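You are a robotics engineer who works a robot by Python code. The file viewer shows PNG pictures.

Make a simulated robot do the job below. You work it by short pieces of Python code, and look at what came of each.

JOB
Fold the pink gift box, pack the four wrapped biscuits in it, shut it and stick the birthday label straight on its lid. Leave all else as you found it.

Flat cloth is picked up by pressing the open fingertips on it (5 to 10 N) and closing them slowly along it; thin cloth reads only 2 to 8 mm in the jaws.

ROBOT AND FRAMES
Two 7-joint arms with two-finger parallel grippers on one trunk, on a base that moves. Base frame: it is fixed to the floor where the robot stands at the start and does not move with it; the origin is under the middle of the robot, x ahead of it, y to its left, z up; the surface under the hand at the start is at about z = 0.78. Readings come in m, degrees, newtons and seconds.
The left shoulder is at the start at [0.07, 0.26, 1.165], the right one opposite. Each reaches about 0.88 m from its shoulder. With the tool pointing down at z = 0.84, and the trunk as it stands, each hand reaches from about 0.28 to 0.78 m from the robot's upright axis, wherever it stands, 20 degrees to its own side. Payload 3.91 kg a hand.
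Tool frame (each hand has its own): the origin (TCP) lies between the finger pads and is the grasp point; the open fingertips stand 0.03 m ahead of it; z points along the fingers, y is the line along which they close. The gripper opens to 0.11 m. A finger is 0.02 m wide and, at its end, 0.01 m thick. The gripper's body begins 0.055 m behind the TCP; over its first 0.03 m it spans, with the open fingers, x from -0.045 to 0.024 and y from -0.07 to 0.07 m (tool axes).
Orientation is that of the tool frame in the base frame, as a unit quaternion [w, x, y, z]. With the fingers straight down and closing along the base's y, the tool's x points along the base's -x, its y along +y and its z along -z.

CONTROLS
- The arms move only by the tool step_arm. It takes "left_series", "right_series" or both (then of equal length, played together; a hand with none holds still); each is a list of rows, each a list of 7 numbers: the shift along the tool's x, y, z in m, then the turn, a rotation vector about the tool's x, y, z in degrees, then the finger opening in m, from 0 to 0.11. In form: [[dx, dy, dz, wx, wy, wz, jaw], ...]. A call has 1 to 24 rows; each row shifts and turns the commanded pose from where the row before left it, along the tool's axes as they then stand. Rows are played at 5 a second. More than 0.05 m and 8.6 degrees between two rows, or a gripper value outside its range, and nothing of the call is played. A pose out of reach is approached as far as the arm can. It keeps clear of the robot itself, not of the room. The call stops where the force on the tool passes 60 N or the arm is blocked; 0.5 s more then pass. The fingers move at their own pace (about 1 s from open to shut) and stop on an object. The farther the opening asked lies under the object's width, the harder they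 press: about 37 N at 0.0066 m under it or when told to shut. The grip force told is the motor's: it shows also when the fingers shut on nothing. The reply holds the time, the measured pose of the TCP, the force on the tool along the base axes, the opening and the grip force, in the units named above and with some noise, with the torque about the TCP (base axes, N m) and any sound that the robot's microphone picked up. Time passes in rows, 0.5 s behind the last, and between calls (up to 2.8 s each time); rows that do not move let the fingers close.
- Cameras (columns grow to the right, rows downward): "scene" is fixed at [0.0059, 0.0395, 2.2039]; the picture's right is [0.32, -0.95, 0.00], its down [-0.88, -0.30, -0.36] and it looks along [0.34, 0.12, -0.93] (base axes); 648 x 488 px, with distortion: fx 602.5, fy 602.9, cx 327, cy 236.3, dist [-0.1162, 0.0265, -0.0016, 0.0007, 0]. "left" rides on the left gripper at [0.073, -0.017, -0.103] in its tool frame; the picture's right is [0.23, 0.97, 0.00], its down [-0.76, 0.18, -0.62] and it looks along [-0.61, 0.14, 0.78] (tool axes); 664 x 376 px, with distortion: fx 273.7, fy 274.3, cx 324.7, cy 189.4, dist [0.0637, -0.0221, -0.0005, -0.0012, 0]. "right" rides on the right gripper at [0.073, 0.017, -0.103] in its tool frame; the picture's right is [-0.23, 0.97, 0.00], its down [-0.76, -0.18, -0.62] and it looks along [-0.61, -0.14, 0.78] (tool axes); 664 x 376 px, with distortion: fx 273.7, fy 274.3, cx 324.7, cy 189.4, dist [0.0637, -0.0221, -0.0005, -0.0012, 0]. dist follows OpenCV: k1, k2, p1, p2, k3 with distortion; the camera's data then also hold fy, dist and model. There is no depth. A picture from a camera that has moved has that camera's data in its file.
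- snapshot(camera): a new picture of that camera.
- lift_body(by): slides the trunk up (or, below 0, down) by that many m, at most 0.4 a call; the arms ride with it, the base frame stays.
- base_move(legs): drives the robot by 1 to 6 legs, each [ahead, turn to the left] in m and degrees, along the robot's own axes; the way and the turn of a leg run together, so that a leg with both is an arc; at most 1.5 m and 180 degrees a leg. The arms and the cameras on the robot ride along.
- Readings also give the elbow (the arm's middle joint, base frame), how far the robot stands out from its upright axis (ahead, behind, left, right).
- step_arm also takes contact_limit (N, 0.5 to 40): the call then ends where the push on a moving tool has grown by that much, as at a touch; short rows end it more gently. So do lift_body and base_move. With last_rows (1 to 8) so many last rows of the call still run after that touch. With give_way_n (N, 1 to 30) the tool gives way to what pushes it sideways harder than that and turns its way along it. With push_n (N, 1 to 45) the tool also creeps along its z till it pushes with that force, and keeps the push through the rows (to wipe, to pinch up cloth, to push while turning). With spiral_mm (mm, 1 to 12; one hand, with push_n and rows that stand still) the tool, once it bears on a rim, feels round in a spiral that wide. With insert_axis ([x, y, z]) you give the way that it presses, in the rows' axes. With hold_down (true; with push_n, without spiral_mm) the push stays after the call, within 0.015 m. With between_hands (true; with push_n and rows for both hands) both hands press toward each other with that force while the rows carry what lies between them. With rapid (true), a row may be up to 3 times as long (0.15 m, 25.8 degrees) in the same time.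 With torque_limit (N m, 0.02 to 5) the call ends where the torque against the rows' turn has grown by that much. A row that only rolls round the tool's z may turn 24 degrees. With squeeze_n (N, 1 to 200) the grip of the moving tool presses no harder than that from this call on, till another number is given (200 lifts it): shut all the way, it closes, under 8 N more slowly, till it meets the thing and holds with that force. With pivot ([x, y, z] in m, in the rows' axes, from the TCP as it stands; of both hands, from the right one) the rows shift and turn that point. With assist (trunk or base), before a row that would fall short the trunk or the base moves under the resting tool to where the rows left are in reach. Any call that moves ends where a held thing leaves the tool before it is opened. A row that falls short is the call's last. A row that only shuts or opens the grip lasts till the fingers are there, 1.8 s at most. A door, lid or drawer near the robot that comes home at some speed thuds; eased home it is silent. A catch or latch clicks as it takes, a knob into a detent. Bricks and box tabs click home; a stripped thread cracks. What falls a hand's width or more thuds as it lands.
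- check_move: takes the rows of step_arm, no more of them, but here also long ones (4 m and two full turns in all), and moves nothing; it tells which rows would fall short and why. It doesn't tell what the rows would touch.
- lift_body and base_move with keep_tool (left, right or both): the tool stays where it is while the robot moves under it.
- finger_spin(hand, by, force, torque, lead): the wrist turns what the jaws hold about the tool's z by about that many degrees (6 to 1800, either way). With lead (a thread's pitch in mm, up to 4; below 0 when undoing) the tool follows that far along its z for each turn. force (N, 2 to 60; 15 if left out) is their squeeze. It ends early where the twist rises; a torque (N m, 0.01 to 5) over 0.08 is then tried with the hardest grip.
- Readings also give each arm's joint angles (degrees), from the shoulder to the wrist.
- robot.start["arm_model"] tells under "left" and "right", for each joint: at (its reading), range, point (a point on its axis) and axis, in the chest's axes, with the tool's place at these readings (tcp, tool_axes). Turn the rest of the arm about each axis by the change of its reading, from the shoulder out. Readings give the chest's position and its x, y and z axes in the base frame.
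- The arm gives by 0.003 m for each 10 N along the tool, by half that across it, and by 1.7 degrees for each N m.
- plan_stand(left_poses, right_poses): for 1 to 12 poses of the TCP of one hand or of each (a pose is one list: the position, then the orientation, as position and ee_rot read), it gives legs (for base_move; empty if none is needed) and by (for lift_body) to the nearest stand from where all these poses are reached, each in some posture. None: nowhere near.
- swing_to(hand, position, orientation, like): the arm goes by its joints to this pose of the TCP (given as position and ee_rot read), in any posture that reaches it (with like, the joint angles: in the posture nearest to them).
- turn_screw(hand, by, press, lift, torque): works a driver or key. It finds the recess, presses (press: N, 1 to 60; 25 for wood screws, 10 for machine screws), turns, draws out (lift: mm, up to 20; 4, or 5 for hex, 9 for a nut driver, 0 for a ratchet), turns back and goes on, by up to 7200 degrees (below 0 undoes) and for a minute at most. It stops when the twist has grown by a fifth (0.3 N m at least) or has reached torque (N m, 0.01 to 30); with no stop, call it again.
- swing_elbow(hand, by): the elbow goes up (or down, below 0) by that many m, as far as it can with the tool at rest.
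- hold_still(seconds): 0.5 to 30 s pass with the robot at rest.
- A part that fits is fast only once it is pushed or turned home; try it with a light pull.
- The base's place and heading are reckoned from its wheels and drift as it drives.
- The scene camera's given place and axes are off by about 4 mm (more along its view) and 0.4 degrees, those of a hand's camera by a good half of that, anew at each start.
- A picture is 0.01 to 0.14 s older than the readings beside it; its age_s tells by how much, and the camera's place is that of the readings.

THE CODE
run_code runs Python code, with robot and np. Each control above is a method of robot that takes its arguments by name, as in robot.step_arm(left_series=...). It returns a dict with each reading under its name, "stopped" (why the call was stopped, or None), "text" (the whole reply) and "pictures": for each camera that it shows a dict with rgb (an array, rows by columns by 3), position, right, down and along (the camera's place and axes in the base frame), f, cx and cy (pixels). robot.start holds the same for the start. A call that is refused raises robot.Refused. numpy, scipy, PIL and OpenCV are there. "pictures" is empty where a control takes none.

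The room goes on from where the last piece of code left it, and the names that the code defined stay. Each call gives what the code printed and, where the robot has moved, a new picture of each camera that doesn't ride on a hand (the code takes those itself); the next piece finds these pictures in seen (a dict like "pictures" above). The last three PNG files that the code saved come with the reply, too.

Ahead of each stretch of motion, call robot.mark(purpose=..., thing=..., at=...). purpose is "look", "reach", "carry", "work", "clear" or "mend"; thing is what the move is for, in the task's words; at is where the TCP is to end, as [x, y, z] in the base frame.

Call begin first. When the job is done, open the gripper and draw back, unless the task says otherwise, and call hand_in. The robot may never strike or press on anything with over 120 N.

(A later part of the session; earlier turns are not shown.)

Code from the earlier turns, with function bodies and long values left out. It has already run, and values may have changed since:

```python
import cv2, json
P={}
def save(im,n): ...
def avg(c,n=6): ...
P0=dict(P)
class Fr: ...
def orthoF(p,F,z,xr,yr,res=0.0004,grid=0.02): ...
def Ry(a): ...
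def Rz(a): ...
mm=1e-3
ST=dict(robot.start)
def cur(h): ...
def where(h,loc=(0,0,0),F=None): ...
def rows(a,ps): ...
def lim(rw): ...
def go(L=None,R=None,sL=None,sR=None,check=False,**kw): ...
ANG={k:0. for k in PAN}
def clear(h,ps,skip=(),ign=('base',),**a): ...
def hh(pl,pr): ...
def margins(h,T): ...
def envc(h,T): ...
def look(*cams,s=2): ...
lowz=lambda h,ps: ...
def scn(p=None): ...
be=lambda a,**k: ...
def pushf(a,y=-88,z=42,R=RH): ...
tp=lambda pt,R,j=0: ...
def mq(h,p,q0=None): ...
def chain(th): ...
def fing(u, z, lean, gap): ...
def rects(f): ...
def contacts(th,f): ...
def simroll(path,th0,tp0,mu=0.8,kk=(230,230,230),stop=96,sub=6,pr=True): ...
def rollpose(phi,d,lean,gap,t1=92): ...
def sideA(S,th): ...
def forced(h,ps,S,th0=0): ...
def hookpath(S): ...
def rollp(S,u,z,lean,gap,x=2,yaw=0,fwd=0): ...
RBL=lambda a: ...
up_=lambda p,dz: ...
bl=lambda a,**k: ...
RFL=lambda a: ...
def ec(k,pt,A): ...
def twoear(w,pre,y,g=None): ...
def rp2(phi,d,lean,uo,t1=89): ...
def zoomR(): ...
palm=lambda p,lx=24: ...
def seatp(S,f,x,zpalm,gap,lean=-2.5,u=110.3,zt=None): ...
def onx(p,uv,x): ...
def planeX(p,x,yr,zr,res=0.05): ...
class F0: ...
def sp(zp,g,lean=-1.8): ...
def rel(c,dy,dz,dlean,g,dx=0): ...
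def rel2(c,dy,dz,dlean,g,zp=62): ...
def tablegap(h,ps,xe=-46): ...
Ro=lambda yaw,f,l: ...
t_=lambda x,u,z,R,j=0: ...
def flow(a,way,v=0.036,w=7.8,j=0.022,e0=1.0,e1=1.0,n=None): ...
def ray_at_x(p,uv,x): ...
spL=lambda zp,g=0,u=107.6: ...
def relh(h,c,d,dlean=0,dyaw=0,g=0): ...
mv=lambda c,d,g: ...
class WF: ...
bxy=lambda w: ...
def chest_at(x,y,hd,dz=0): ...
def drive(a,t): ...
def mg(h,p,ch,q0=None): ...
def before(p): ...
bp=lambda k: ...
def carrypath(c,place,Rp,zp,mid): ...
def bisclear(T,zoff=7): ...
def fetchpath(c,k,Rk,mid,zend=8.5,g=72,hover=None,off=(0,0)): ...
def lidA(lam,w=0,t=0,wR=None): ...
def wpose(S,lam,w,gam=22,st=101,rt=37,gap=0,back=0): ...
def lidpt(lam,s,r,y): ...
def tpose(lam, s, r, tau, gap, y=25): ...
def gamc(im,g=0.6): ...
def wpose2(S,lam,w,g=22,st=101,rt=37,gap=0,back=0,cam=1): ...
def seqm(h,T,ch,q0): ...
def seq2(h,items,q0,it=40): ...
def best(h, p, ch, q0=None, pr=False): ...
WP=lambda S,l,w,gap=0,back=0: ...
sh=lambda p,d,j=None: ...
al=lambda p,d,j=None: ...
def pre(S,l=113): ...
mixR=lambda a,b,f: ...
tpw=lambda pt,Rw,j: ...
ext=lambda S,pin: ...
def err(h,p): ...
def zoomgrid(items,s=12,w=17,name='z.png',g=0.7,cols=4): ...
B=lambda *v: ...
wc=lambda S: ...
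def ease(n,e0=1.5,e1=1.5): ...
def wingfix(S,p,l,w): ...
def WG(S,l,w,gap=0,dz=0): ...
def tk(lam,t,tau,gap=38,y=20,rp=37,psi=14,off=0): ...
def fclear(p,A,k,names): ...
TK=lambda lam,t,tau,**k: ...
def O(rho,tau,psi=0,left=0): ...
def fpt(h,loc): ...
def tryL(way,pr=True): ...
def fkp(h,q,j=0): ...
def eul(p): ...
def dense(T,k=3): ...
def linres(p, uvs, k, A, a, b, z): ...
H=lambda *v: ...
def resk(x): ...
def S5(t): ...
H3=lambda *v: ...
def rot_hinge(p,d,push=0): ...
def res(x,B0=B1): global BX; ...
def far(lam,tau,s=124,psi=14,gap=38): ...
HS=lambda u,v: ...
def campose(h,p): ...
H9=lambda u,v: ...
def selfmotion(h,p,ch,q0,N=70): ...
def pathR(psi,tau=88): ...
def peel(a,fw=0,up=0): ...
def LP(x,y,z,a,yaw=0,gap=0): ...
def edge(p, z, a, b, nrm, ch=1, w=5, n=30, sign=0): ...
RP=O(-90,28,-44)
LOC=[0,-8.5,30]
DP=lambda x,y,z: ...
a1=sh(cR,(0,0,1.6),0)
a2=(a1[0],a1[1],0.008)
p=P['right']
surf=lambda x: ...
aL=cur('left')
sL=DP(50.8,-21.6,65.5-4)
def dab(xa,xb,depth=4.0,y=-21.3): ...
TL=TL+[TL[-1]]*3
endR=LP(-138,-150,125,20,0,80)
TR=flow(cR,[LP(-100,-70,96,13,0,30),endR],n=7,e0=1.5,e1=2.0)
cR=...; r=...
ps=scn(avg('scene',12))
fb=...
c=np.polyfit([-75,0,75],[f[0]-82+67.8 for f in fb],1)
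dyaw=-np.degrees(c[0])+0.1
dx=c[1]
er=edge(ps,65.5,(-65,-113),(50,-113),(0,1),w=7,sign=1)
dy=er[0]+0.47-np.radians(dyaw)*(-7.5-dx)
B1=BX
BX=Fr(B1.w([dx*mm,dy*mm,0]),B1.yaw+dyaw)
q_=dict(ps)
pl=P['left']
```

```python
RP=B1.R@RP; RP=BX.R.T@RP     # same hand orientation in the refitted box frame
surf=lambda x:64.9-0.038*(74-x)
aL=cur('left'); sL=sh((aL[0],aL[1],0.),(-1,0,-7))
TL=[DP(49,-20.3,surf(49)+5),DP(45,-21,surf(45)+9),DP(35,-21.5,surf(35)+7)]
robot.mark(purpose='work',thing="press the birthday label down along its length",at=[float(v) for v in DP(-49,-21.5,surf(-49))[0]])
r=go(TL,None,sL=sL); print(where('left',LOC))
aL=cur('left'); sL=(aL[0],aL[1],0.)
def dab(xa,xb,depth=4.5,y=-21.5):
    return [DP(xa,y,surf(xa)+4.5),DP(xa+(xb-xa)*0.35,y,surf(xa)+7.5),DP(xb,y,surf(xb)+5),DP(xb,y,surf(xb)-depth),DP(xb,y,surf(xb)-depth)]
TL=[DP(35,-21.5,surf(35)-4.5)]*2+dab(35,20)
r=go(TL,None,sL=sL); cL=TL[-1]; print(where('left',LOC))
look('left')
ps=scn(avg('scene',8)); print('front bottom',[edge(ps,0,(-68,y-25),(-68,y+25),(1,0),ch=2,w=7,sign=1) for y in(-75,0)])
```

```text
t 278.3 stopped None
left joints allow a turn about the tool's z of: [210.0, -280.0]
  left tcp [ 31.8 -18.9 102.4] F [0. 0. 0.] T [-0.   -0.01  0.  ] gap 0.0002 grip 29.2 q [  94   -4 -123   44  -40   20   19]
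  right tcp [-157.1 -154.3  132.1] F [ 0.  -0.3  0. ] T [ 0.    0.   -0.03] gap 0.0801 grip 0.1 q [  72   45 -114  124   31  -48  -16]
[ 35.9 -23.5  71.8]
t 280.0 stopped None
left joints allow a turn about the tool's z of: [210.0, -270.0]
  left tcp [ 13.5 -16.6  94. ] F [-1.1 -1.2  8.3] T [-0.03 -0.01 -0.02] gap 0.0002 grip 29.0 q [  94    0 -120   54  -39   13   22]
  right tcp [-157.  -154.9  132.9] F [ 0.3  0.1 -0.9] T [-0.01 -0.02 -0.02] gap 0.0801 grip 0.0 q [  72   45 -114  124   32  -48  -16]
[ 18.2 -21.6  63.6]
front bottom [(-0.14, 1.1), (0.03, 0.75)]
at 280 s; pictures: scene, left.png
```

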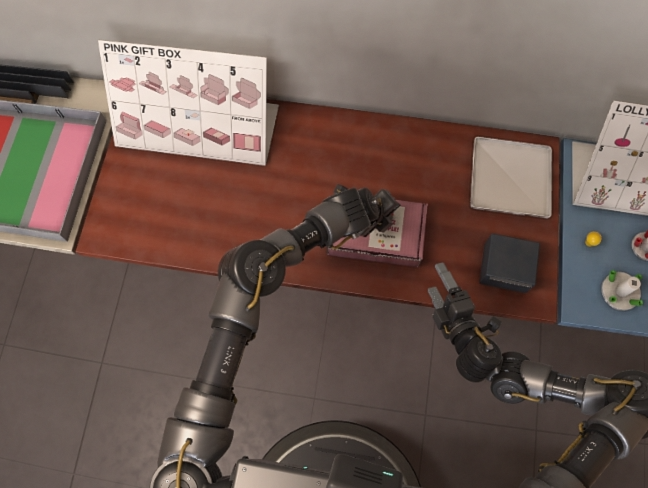

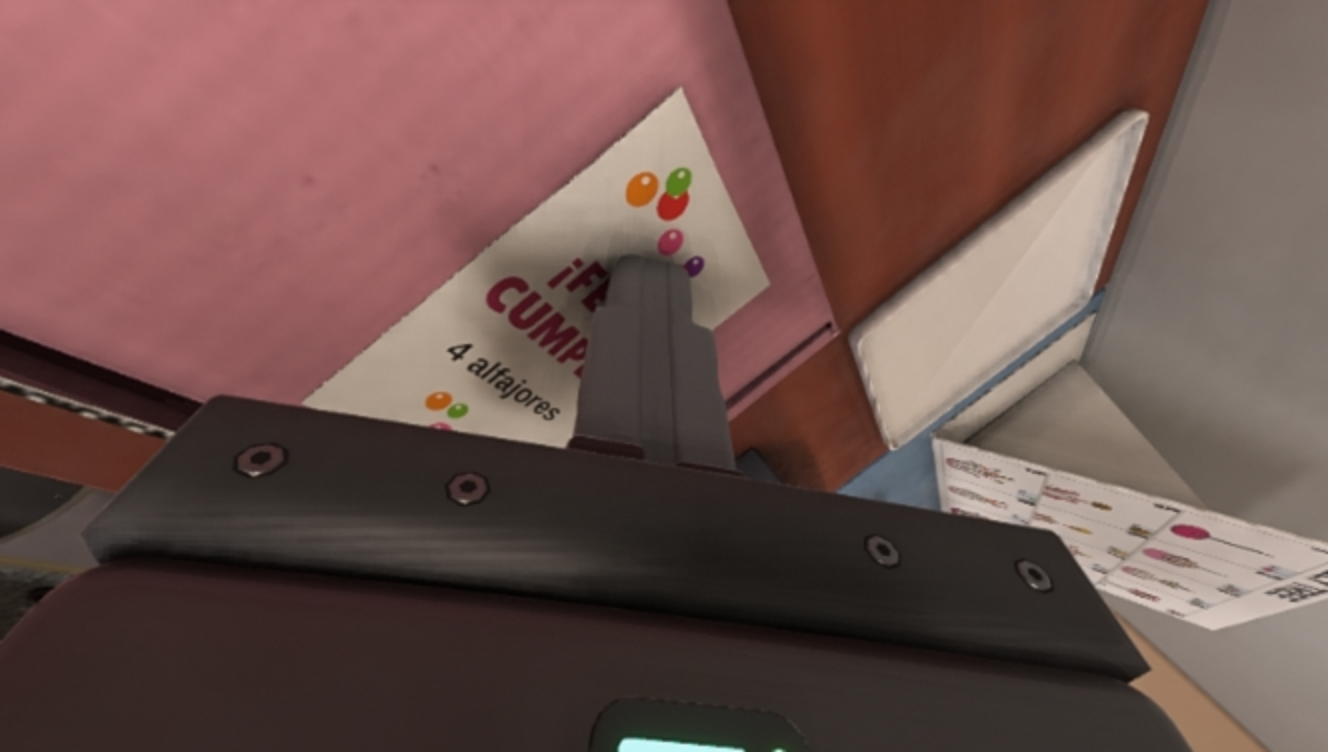

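```python
pl=avg('left',16)
o=orthoF(pl,BX,0.0635,(-0.066,0.072),(-0.066,0.03),res=0.00014,grid=0).astype(float)
g=o.mean(2); hp_=g-cv2.GaussianBlur(g,(0,0),14)
save(np.hstack([gamc(o.astype(np.uint8),0.7),np.repeat(np.clip(128+hp_*22,0,255)[...,None],3,2).astype(np.uint8)]),'o.png')
```

```text
at 280 s; pictures: o.png
```

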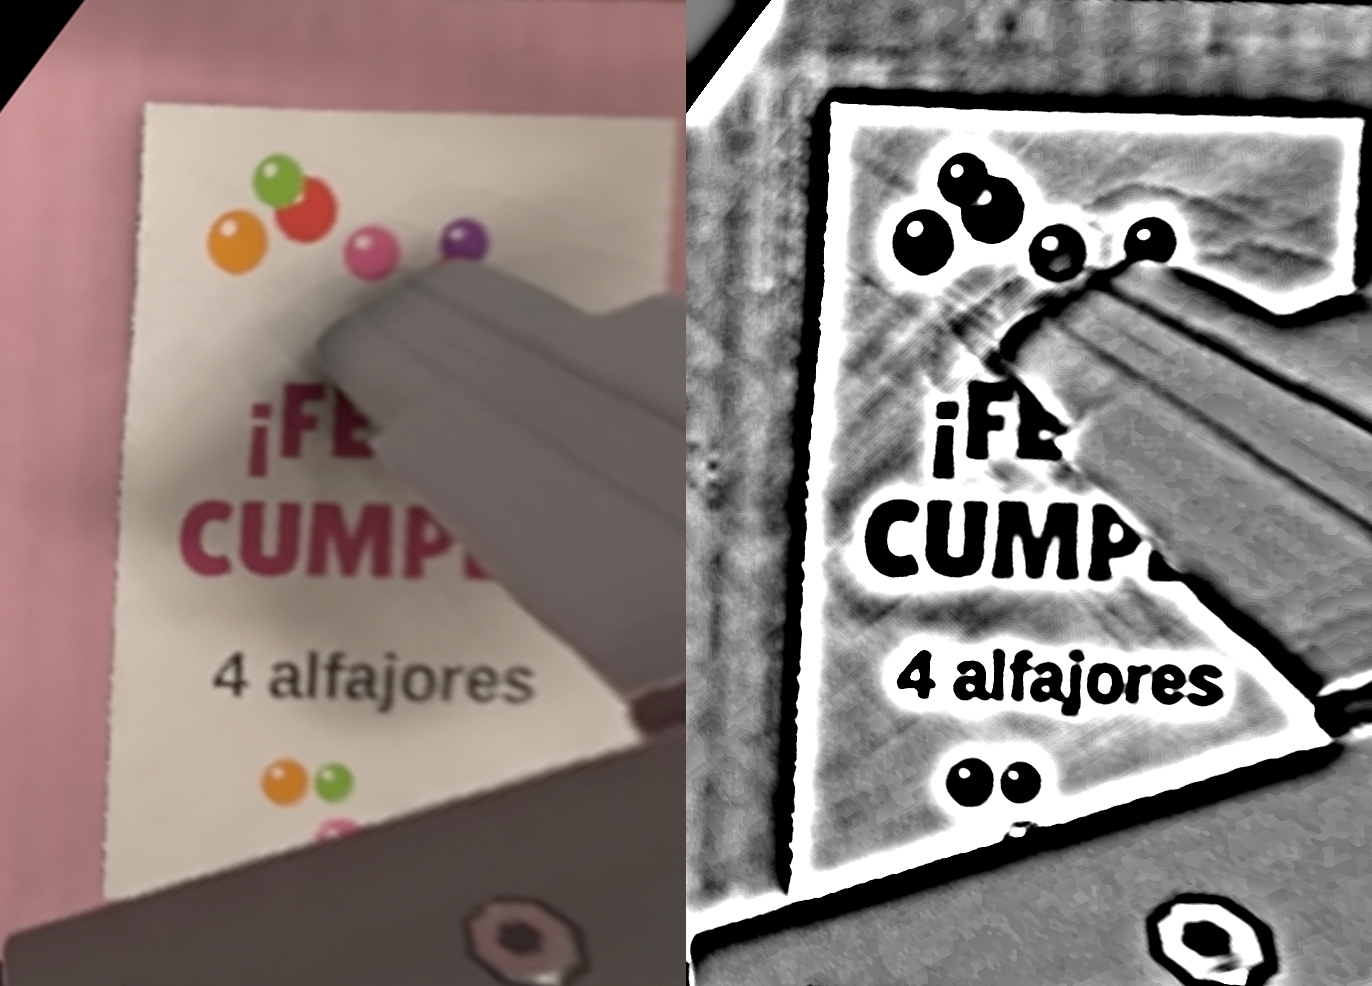

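```python
RP0=RP
first=DP(20,-21.5,surf(20)+4.5)
RP=Ry(-2.2)@RP0; print((Ry(-2.2)@np.array([1,0,0])).round(3))
TL=dab(20,6)+dab(6,-8)+dab(-8,-22)+dab(-22,-35); TL[0]=first
print(margins('left',TL[::3]),min(hh(p,cur('right'))[0] for p in TL[::4]))
r=go(TL,None,sL=cL); cL=TL[-1]; print(where('left',LOC))
if not r['stopped'] and 3<ST['left_wrist_force'][2]<16:
    TL=dab(-35,-47.5)
    r=go(TL,None,sL=cL); cL=TL[-1]; print(where('left',LOC))
look('left','right')
ps=scn(avg('scene',8)); print('front bottom',[edge(ps,0,(-68,y-15),(-68,y+15),(1,0),ch=2,w=7,sign=1) for y in(-85,)])
```

```text
[0.999 0.    0.038]
([22, 25, 26, 27, 29, 29, 30], array([  90.,    7., -105.,   72.,  -49.,   -7.,   20.])) 95.9
t 284.4 stopped None
left joints allow a turn about the tool's z of: [220.0, -230.0]
  left tcp [-42.1 -15.9  91.9] F [ 0.8  1.3 11. ] T [ 0.01 -0.07  0.02] gap 0.0002 grip 28.7 q [  96    6 -117   75  -40   -3   28]
  right tcp [-156.7 -153.7  132.1] F [-0.2 -0.5 -0.5] T [0.   0.   0.02] gap 0.0801 grip 0.0 q [  72   45 -114  124   32  -48  -17]
[-36.3 -20.9  61.7]
t 285.5 stopped None
left joints allow a turn about the tool's z of: [220.0, -180.0]
  left tcp [-55.3 -16.7  91.7] F [-1.1  1.1  9.4] T [ 0.   -0.03  0.01] gap 0.0002 grip 28.9 q [  96    7 -116   78  -40   -5   30]
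  right tcp [-156.6 -154.8  132.7] F [ 0.6 -0.1 -0.9] T [ 0.02 -0.02  0.04] gap 0.0801 grip 0.1 q [  72   45 -114  124   32  -48  -16]
[-49.5 -21.7  61.5]
front bottom [(0.09, 1.4)]
at 286 s; pictures: scene, left.png, right.png
```

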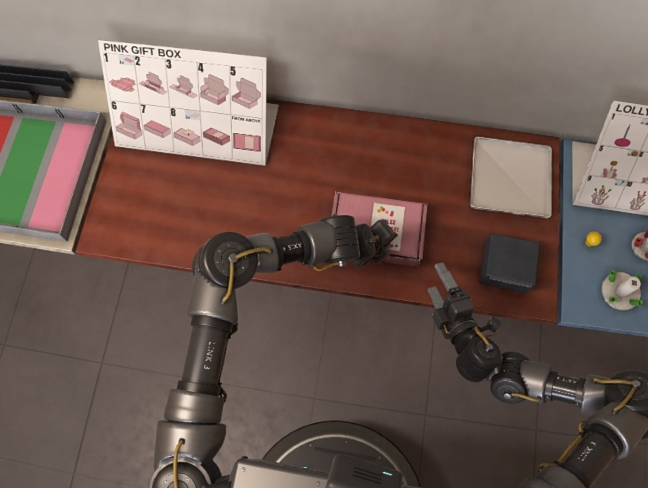

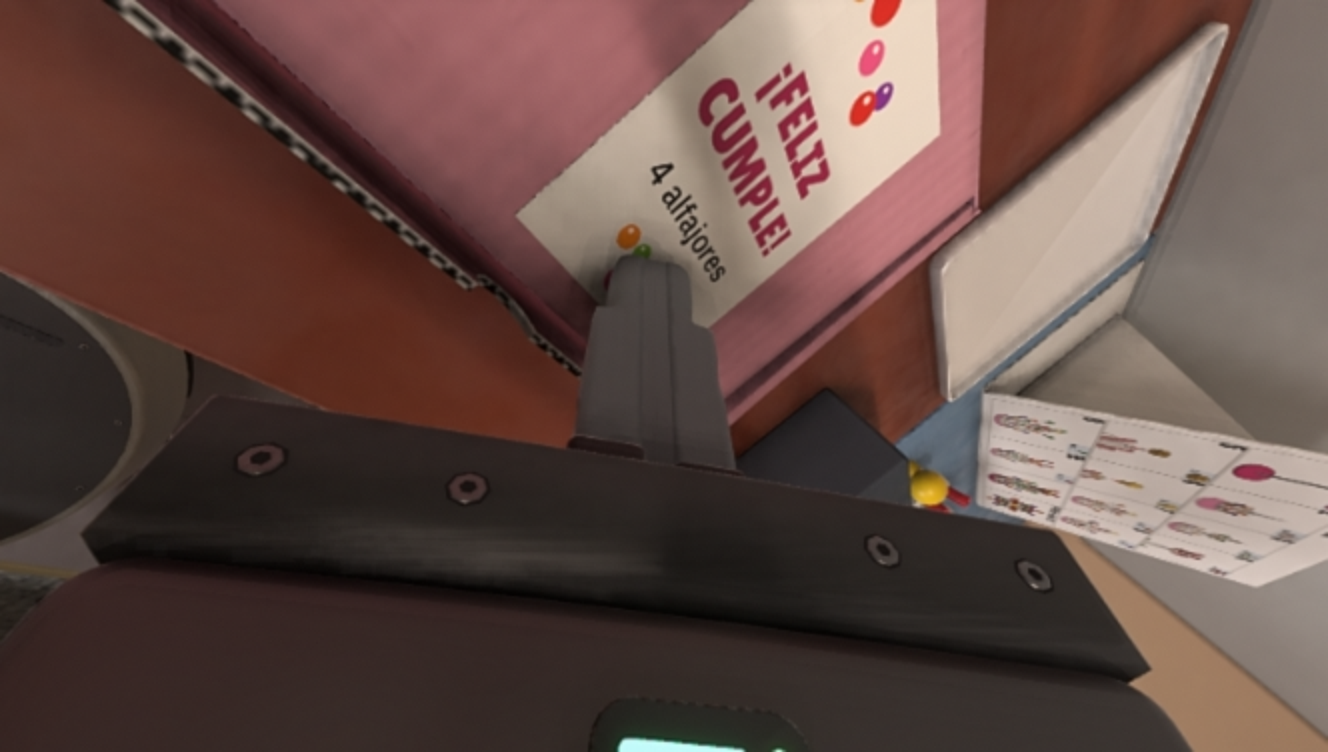

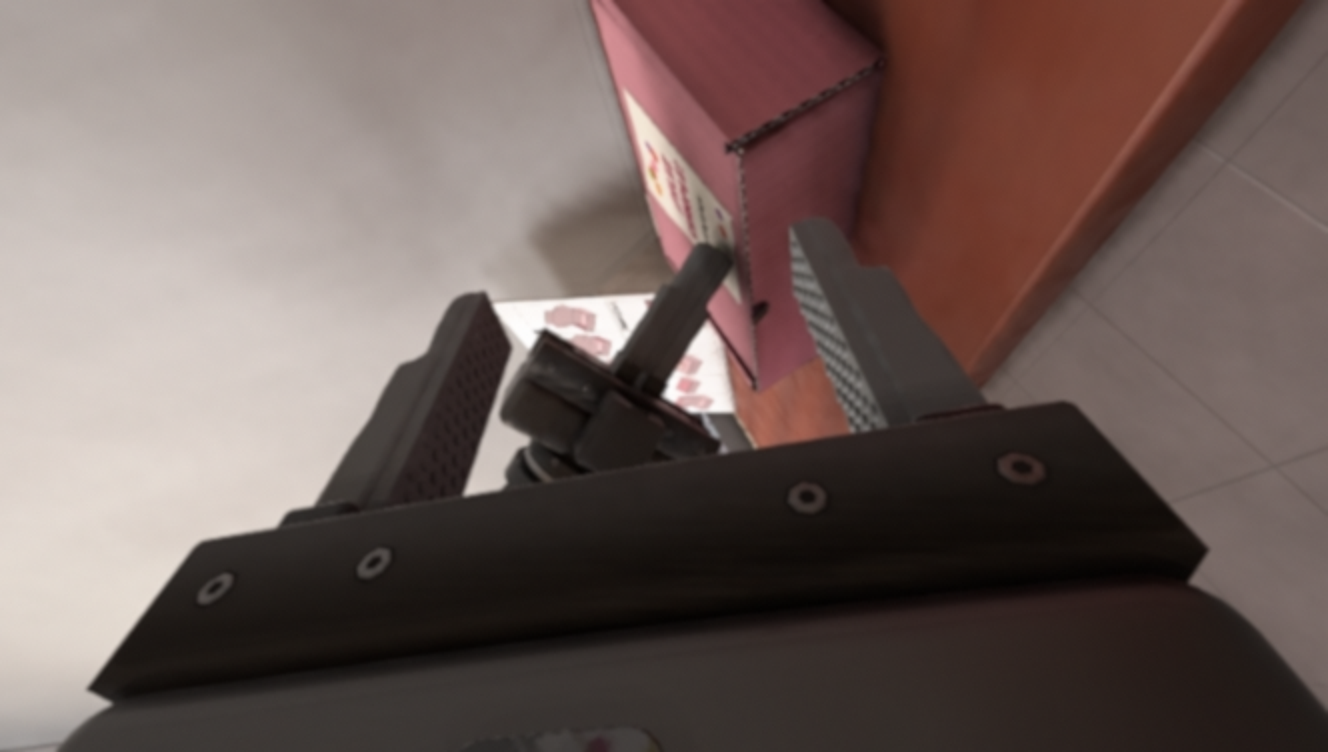

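```python
u1=sh(cL,(0,0,12))
endL=tp((-70,185,185),O(-90,26,-35),80)
TL=[u1]+flow(u1,[tp((-52,-6,105),RP,14),tp((-60,80,160),O(-90,27,-40),50),endL],v=0.036,e0=0.8,e1=2.5)
print(len(TL),margins('left',TL),min(clear('left',p)[0] for p in TL[2:]),envc('left',TL))
r=go(TL,None,sL=cL,check=True)
if 'every row' in r['text']:
    robot.mark(purpose='clear',thing="draw back from the labelled box",at=[float(v) for v in endL[0]])
    r=go(TL,None,sL=cL)
    look('left','right')
    ps=scn(avg('scene',16)); q_=dict(ps); q_['rgb']=gamc(ps['rgb'],0.7)
    save(orthoF(q_,BX,0.0635,(-0.11,0.11),(-0.135,0.135),res=0.00022),'o.png')
    print('box back',edge(ps,65.3,(75,-95),(75,95),(1,0),sign=-1,n=60),'front',edge(ps,0,(-68,-100),(-68,100),(1,0),ch=2,sign=1,n=60),'right',edge(ps,65.5,(-55,-113),(65,-113),(0,1),sign=1))
    print('label far',edge(ps,64.6,(59,-54),(59,12),(1,0),w=4,sign=-1),'near',edge(ps,61,(-55,-54),(-55,12),(1,0),w=4,sign=1),'left',edge(ps,63,(-48,17),(52,17),(0,1),sign=-1),'right',edge(ps,63,(-48,-59),(52,-59),(0,1),sign=1))
```

```text
10 ([30, 32, 34, 32, 32, 31, 31, 30, 30, 30], array([ 112.,   35., -114.,  100.,  -54.,    2.,   35.])) (41.4, 'f-', 'lid') (225.7, 'disp', 0)
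left_series 10 (np.float64(0.0352), np.float64(2.44))
every row is in reach
t 288.4 stopped None
left joints allow a turn about the tool's z of: [210.0, -140.0]
  left tcp [-80.  192.7 213. ] F [-0.4 -0.4 -0.4] T [ 0.    0.02 -0.01] gap 0.0797 grip 0.0 q [ 113   35 -115  101  -53    2   35]
  right tcp [-156.9 -153.9  131.8] F [ 0.4 -0.5 -0.1] T [-0.02  0.02  0.  ] gap 0.0801 grip 0.1 q [  72   45 -114  124   31  -48  -16]
box back (-0.85, -0.13) front (-0.2, 0.07) right (-0.66, -0.31)
label far (-0.39, -0.48) near (-0.53, -0.59) left (-0.7, -0.1) right (-0.6, -0.26)
at 288 s; pictures: scene, left.png, right.png, o.png
```

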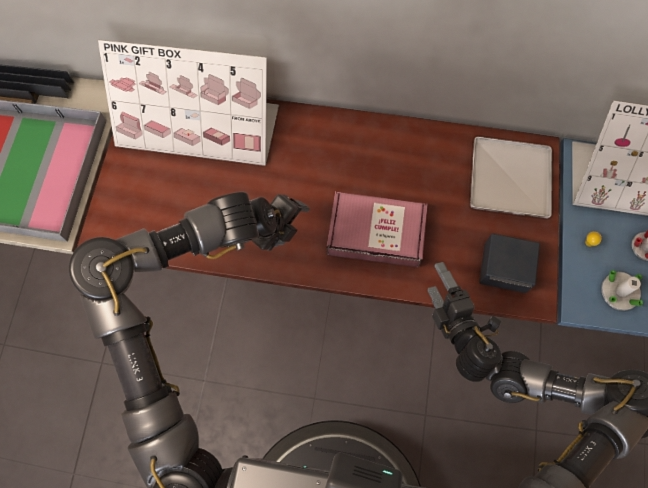

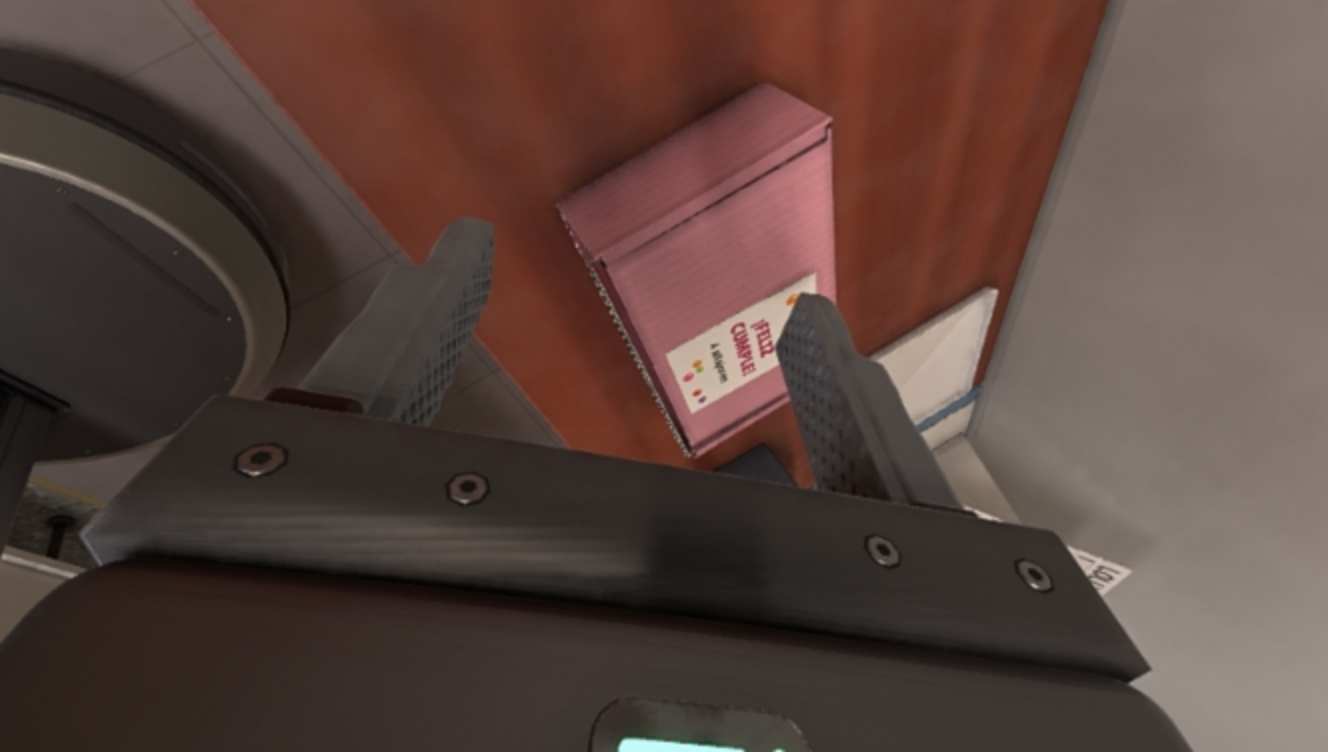

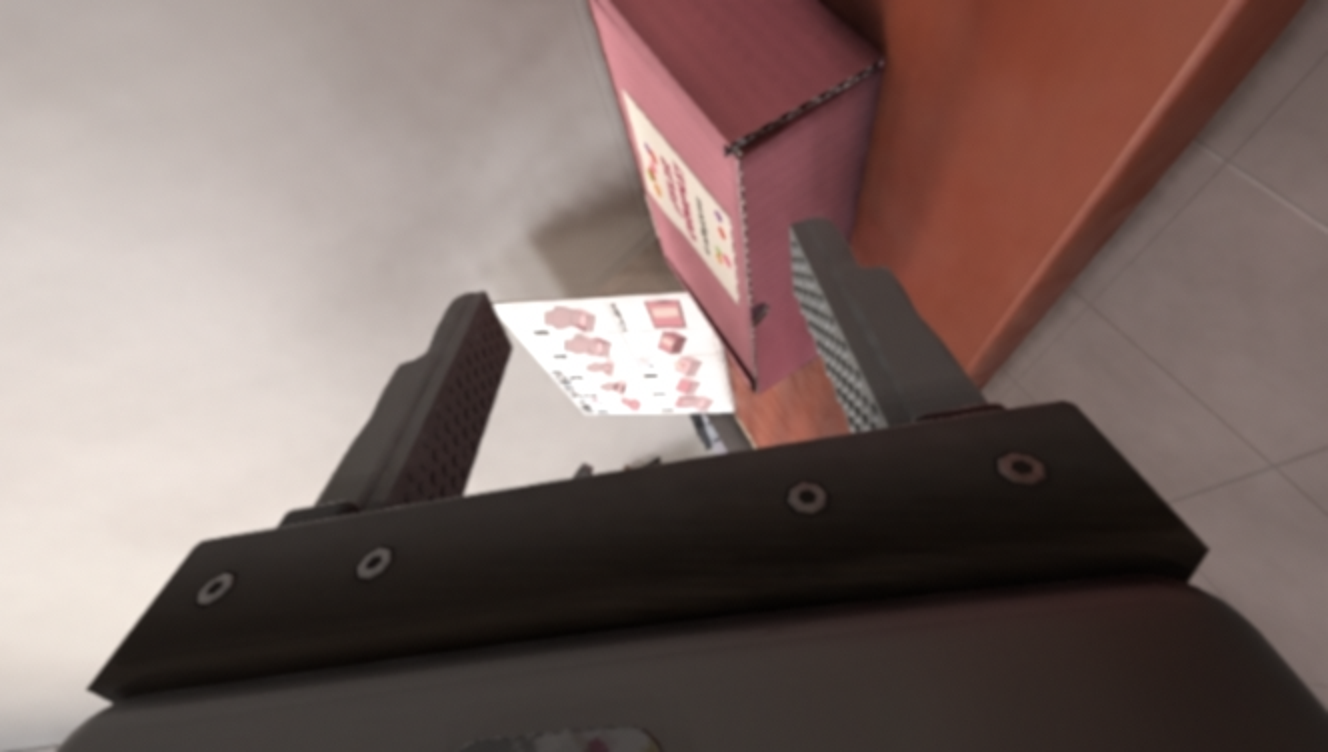

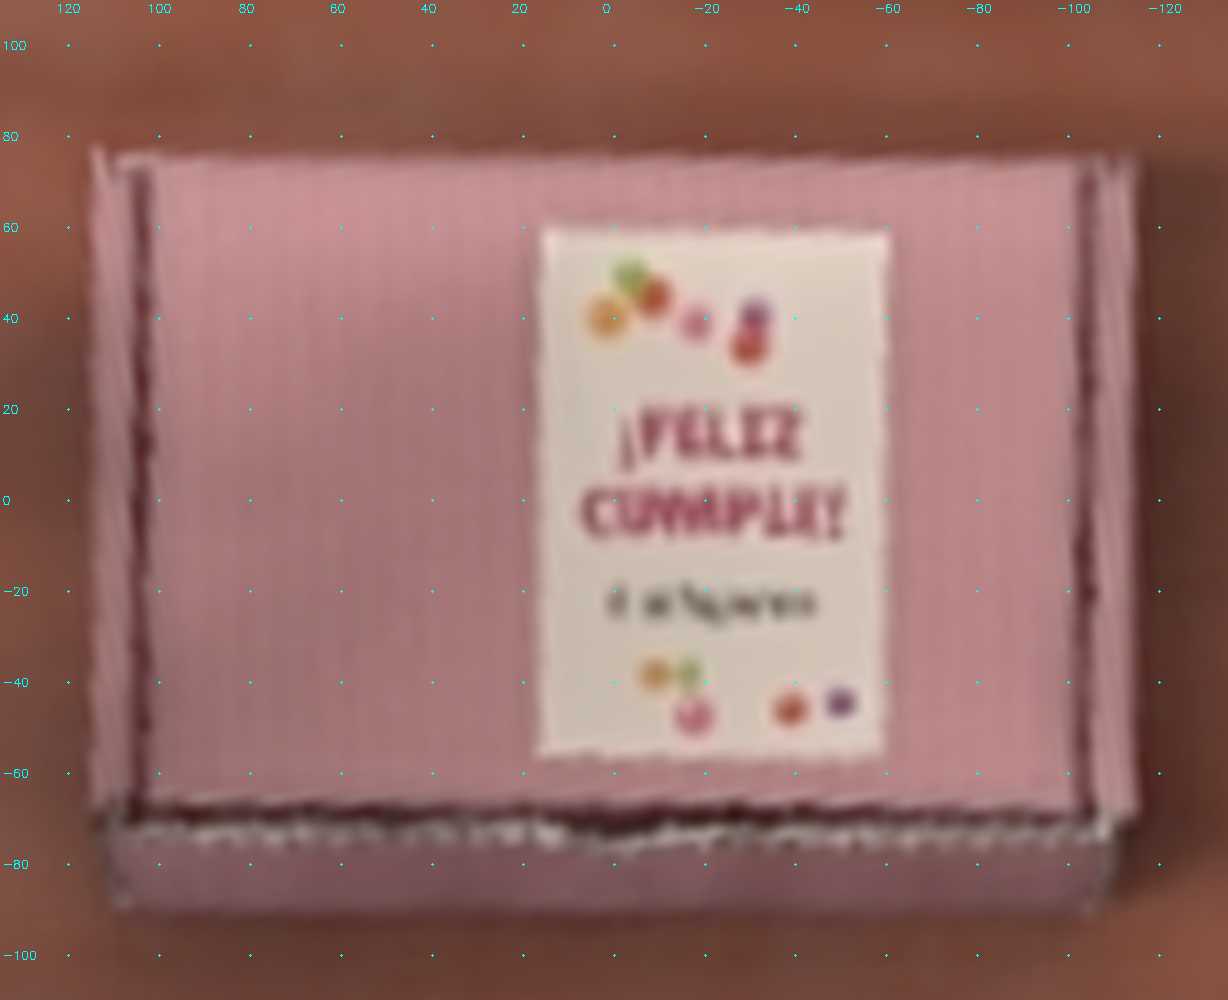

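```python
a=P0['scene']['rgb']; b=avg('scene',8)['rgb']
save(np.vstack([cv2.resize(a[20:345],None,fx=2,fy=2,interpolation=cv2.INTER_CUBIC),cv2.resize(b[20:345],None,fx=2,fy=2,interpolation=cv2.INTER_CUBIC)]),'cmp.png')
g=lambda im:cv2.cvtColor(im,cv2.COLOR_RGB2GRAY).astype(np.float32)
for nm,(x0_,y0_,x1_,y1_) in dict(card=(95,35,275,120),tray=(465,130,560,160),lollycard=(590,100,648,210),lefttray=(0,100,100,240)).items():
    print(nm,np.round(cv2.phaseCorrelate(g(a)[y0_:y1_,x0_:x1_],g(b)[y0_:y1_,x0_:x1_])[0],2))
pl=avg('left',8); pr=avg('right',8)
save(np.hstack([cv2.resize(gamc(pl['rgb'],0.7)[30:240,265:430],None,fx=4,fy=4,interpolation=cv2.INTER_CUBIC),cv2.resize(gamc(pr['rgb'],0.7)[0:210,285:450],None,fx=4,fy=4,interpolation=cv2.INTER_CUBIC)]),'z.png')
print('change since last picture',np.abs(pl['rgb'][30:240,265:430].astype(float)-P['left']['rgb'][30:240,265:430]).mean().round(2))
```

```text
card [ 0.   -0.01]
tray [-0.14  0.04]
lollycard [-0.08  0.04]
lefttray [-0.02  0.03]
change since last picture 2.6
at 288 s; pictures: cmp.png, z.png
```

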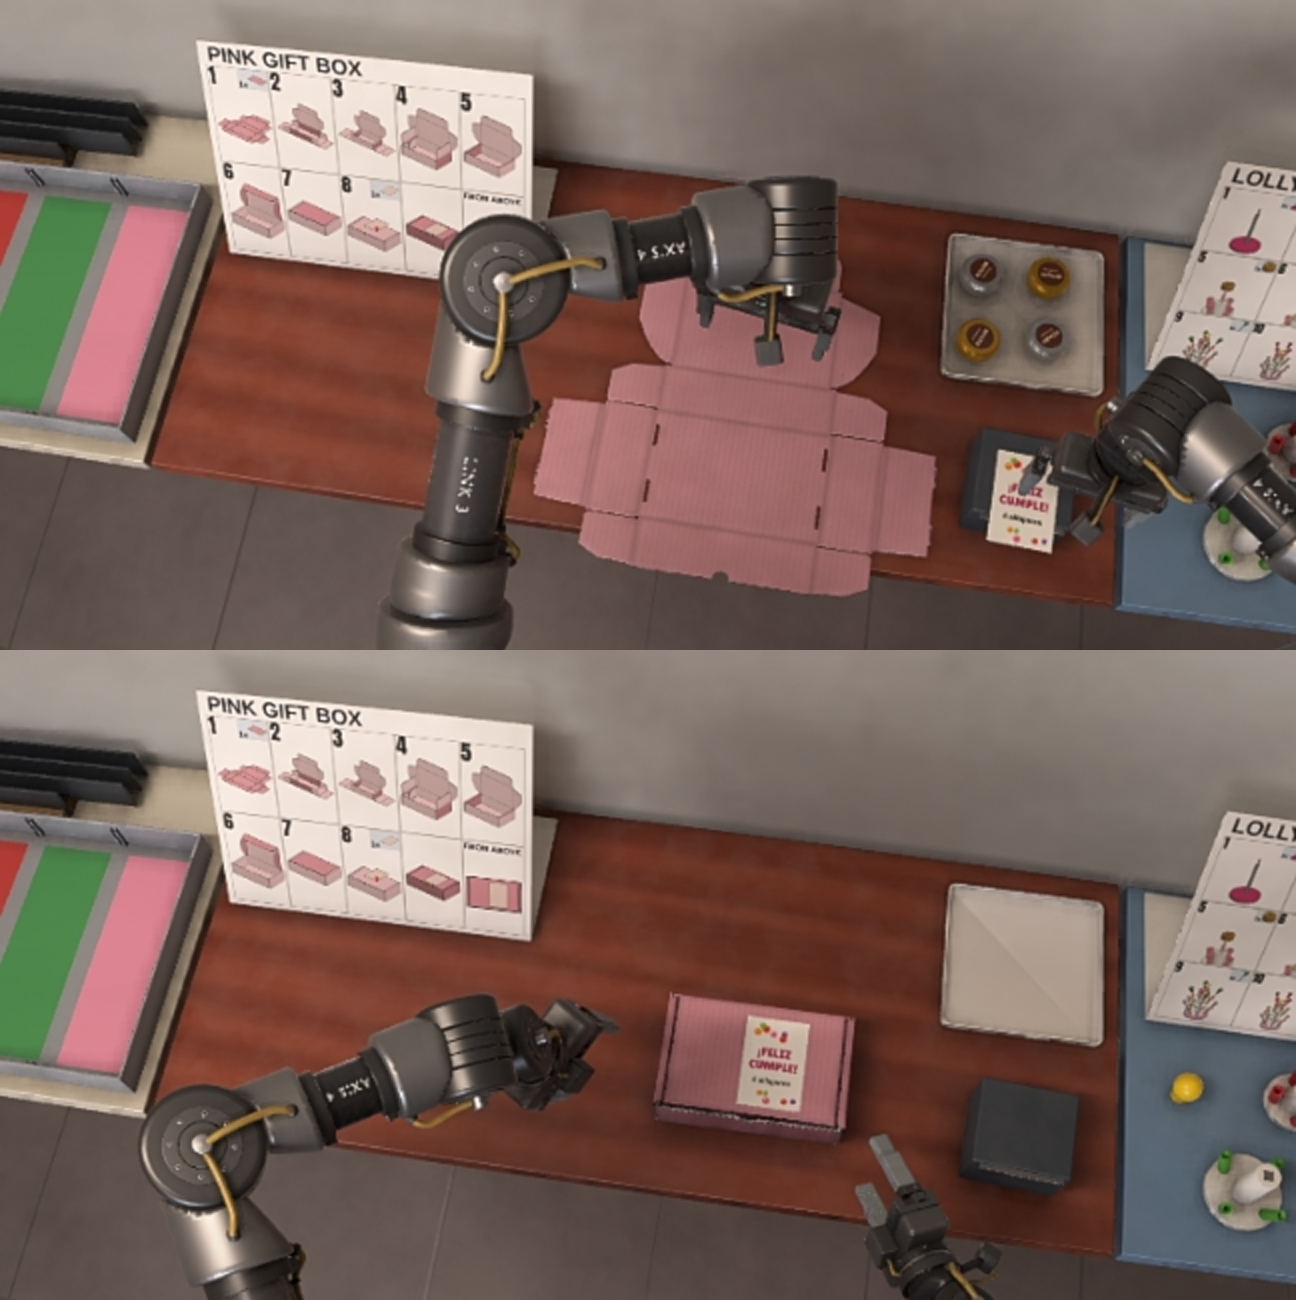

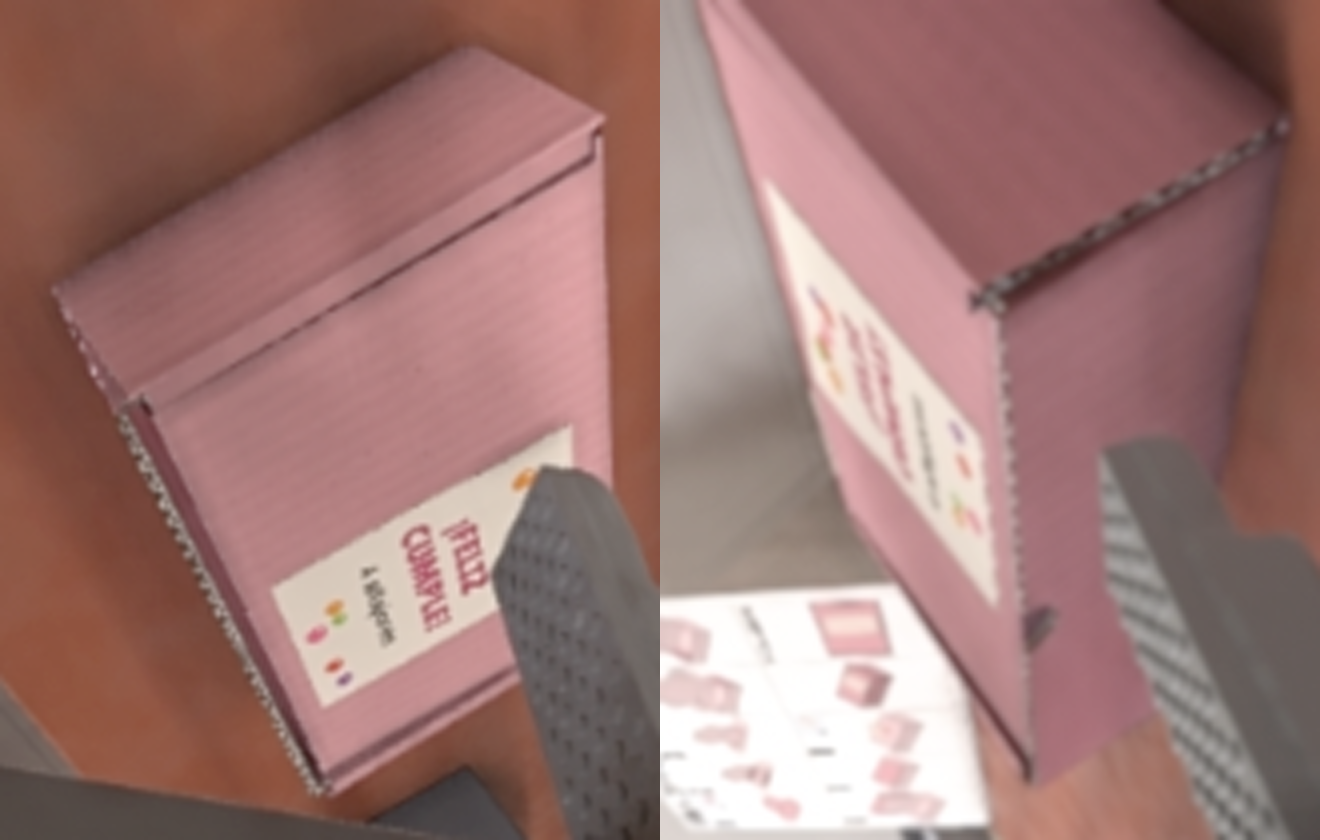

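Request:
hand_in()

```text
Handed in.
```

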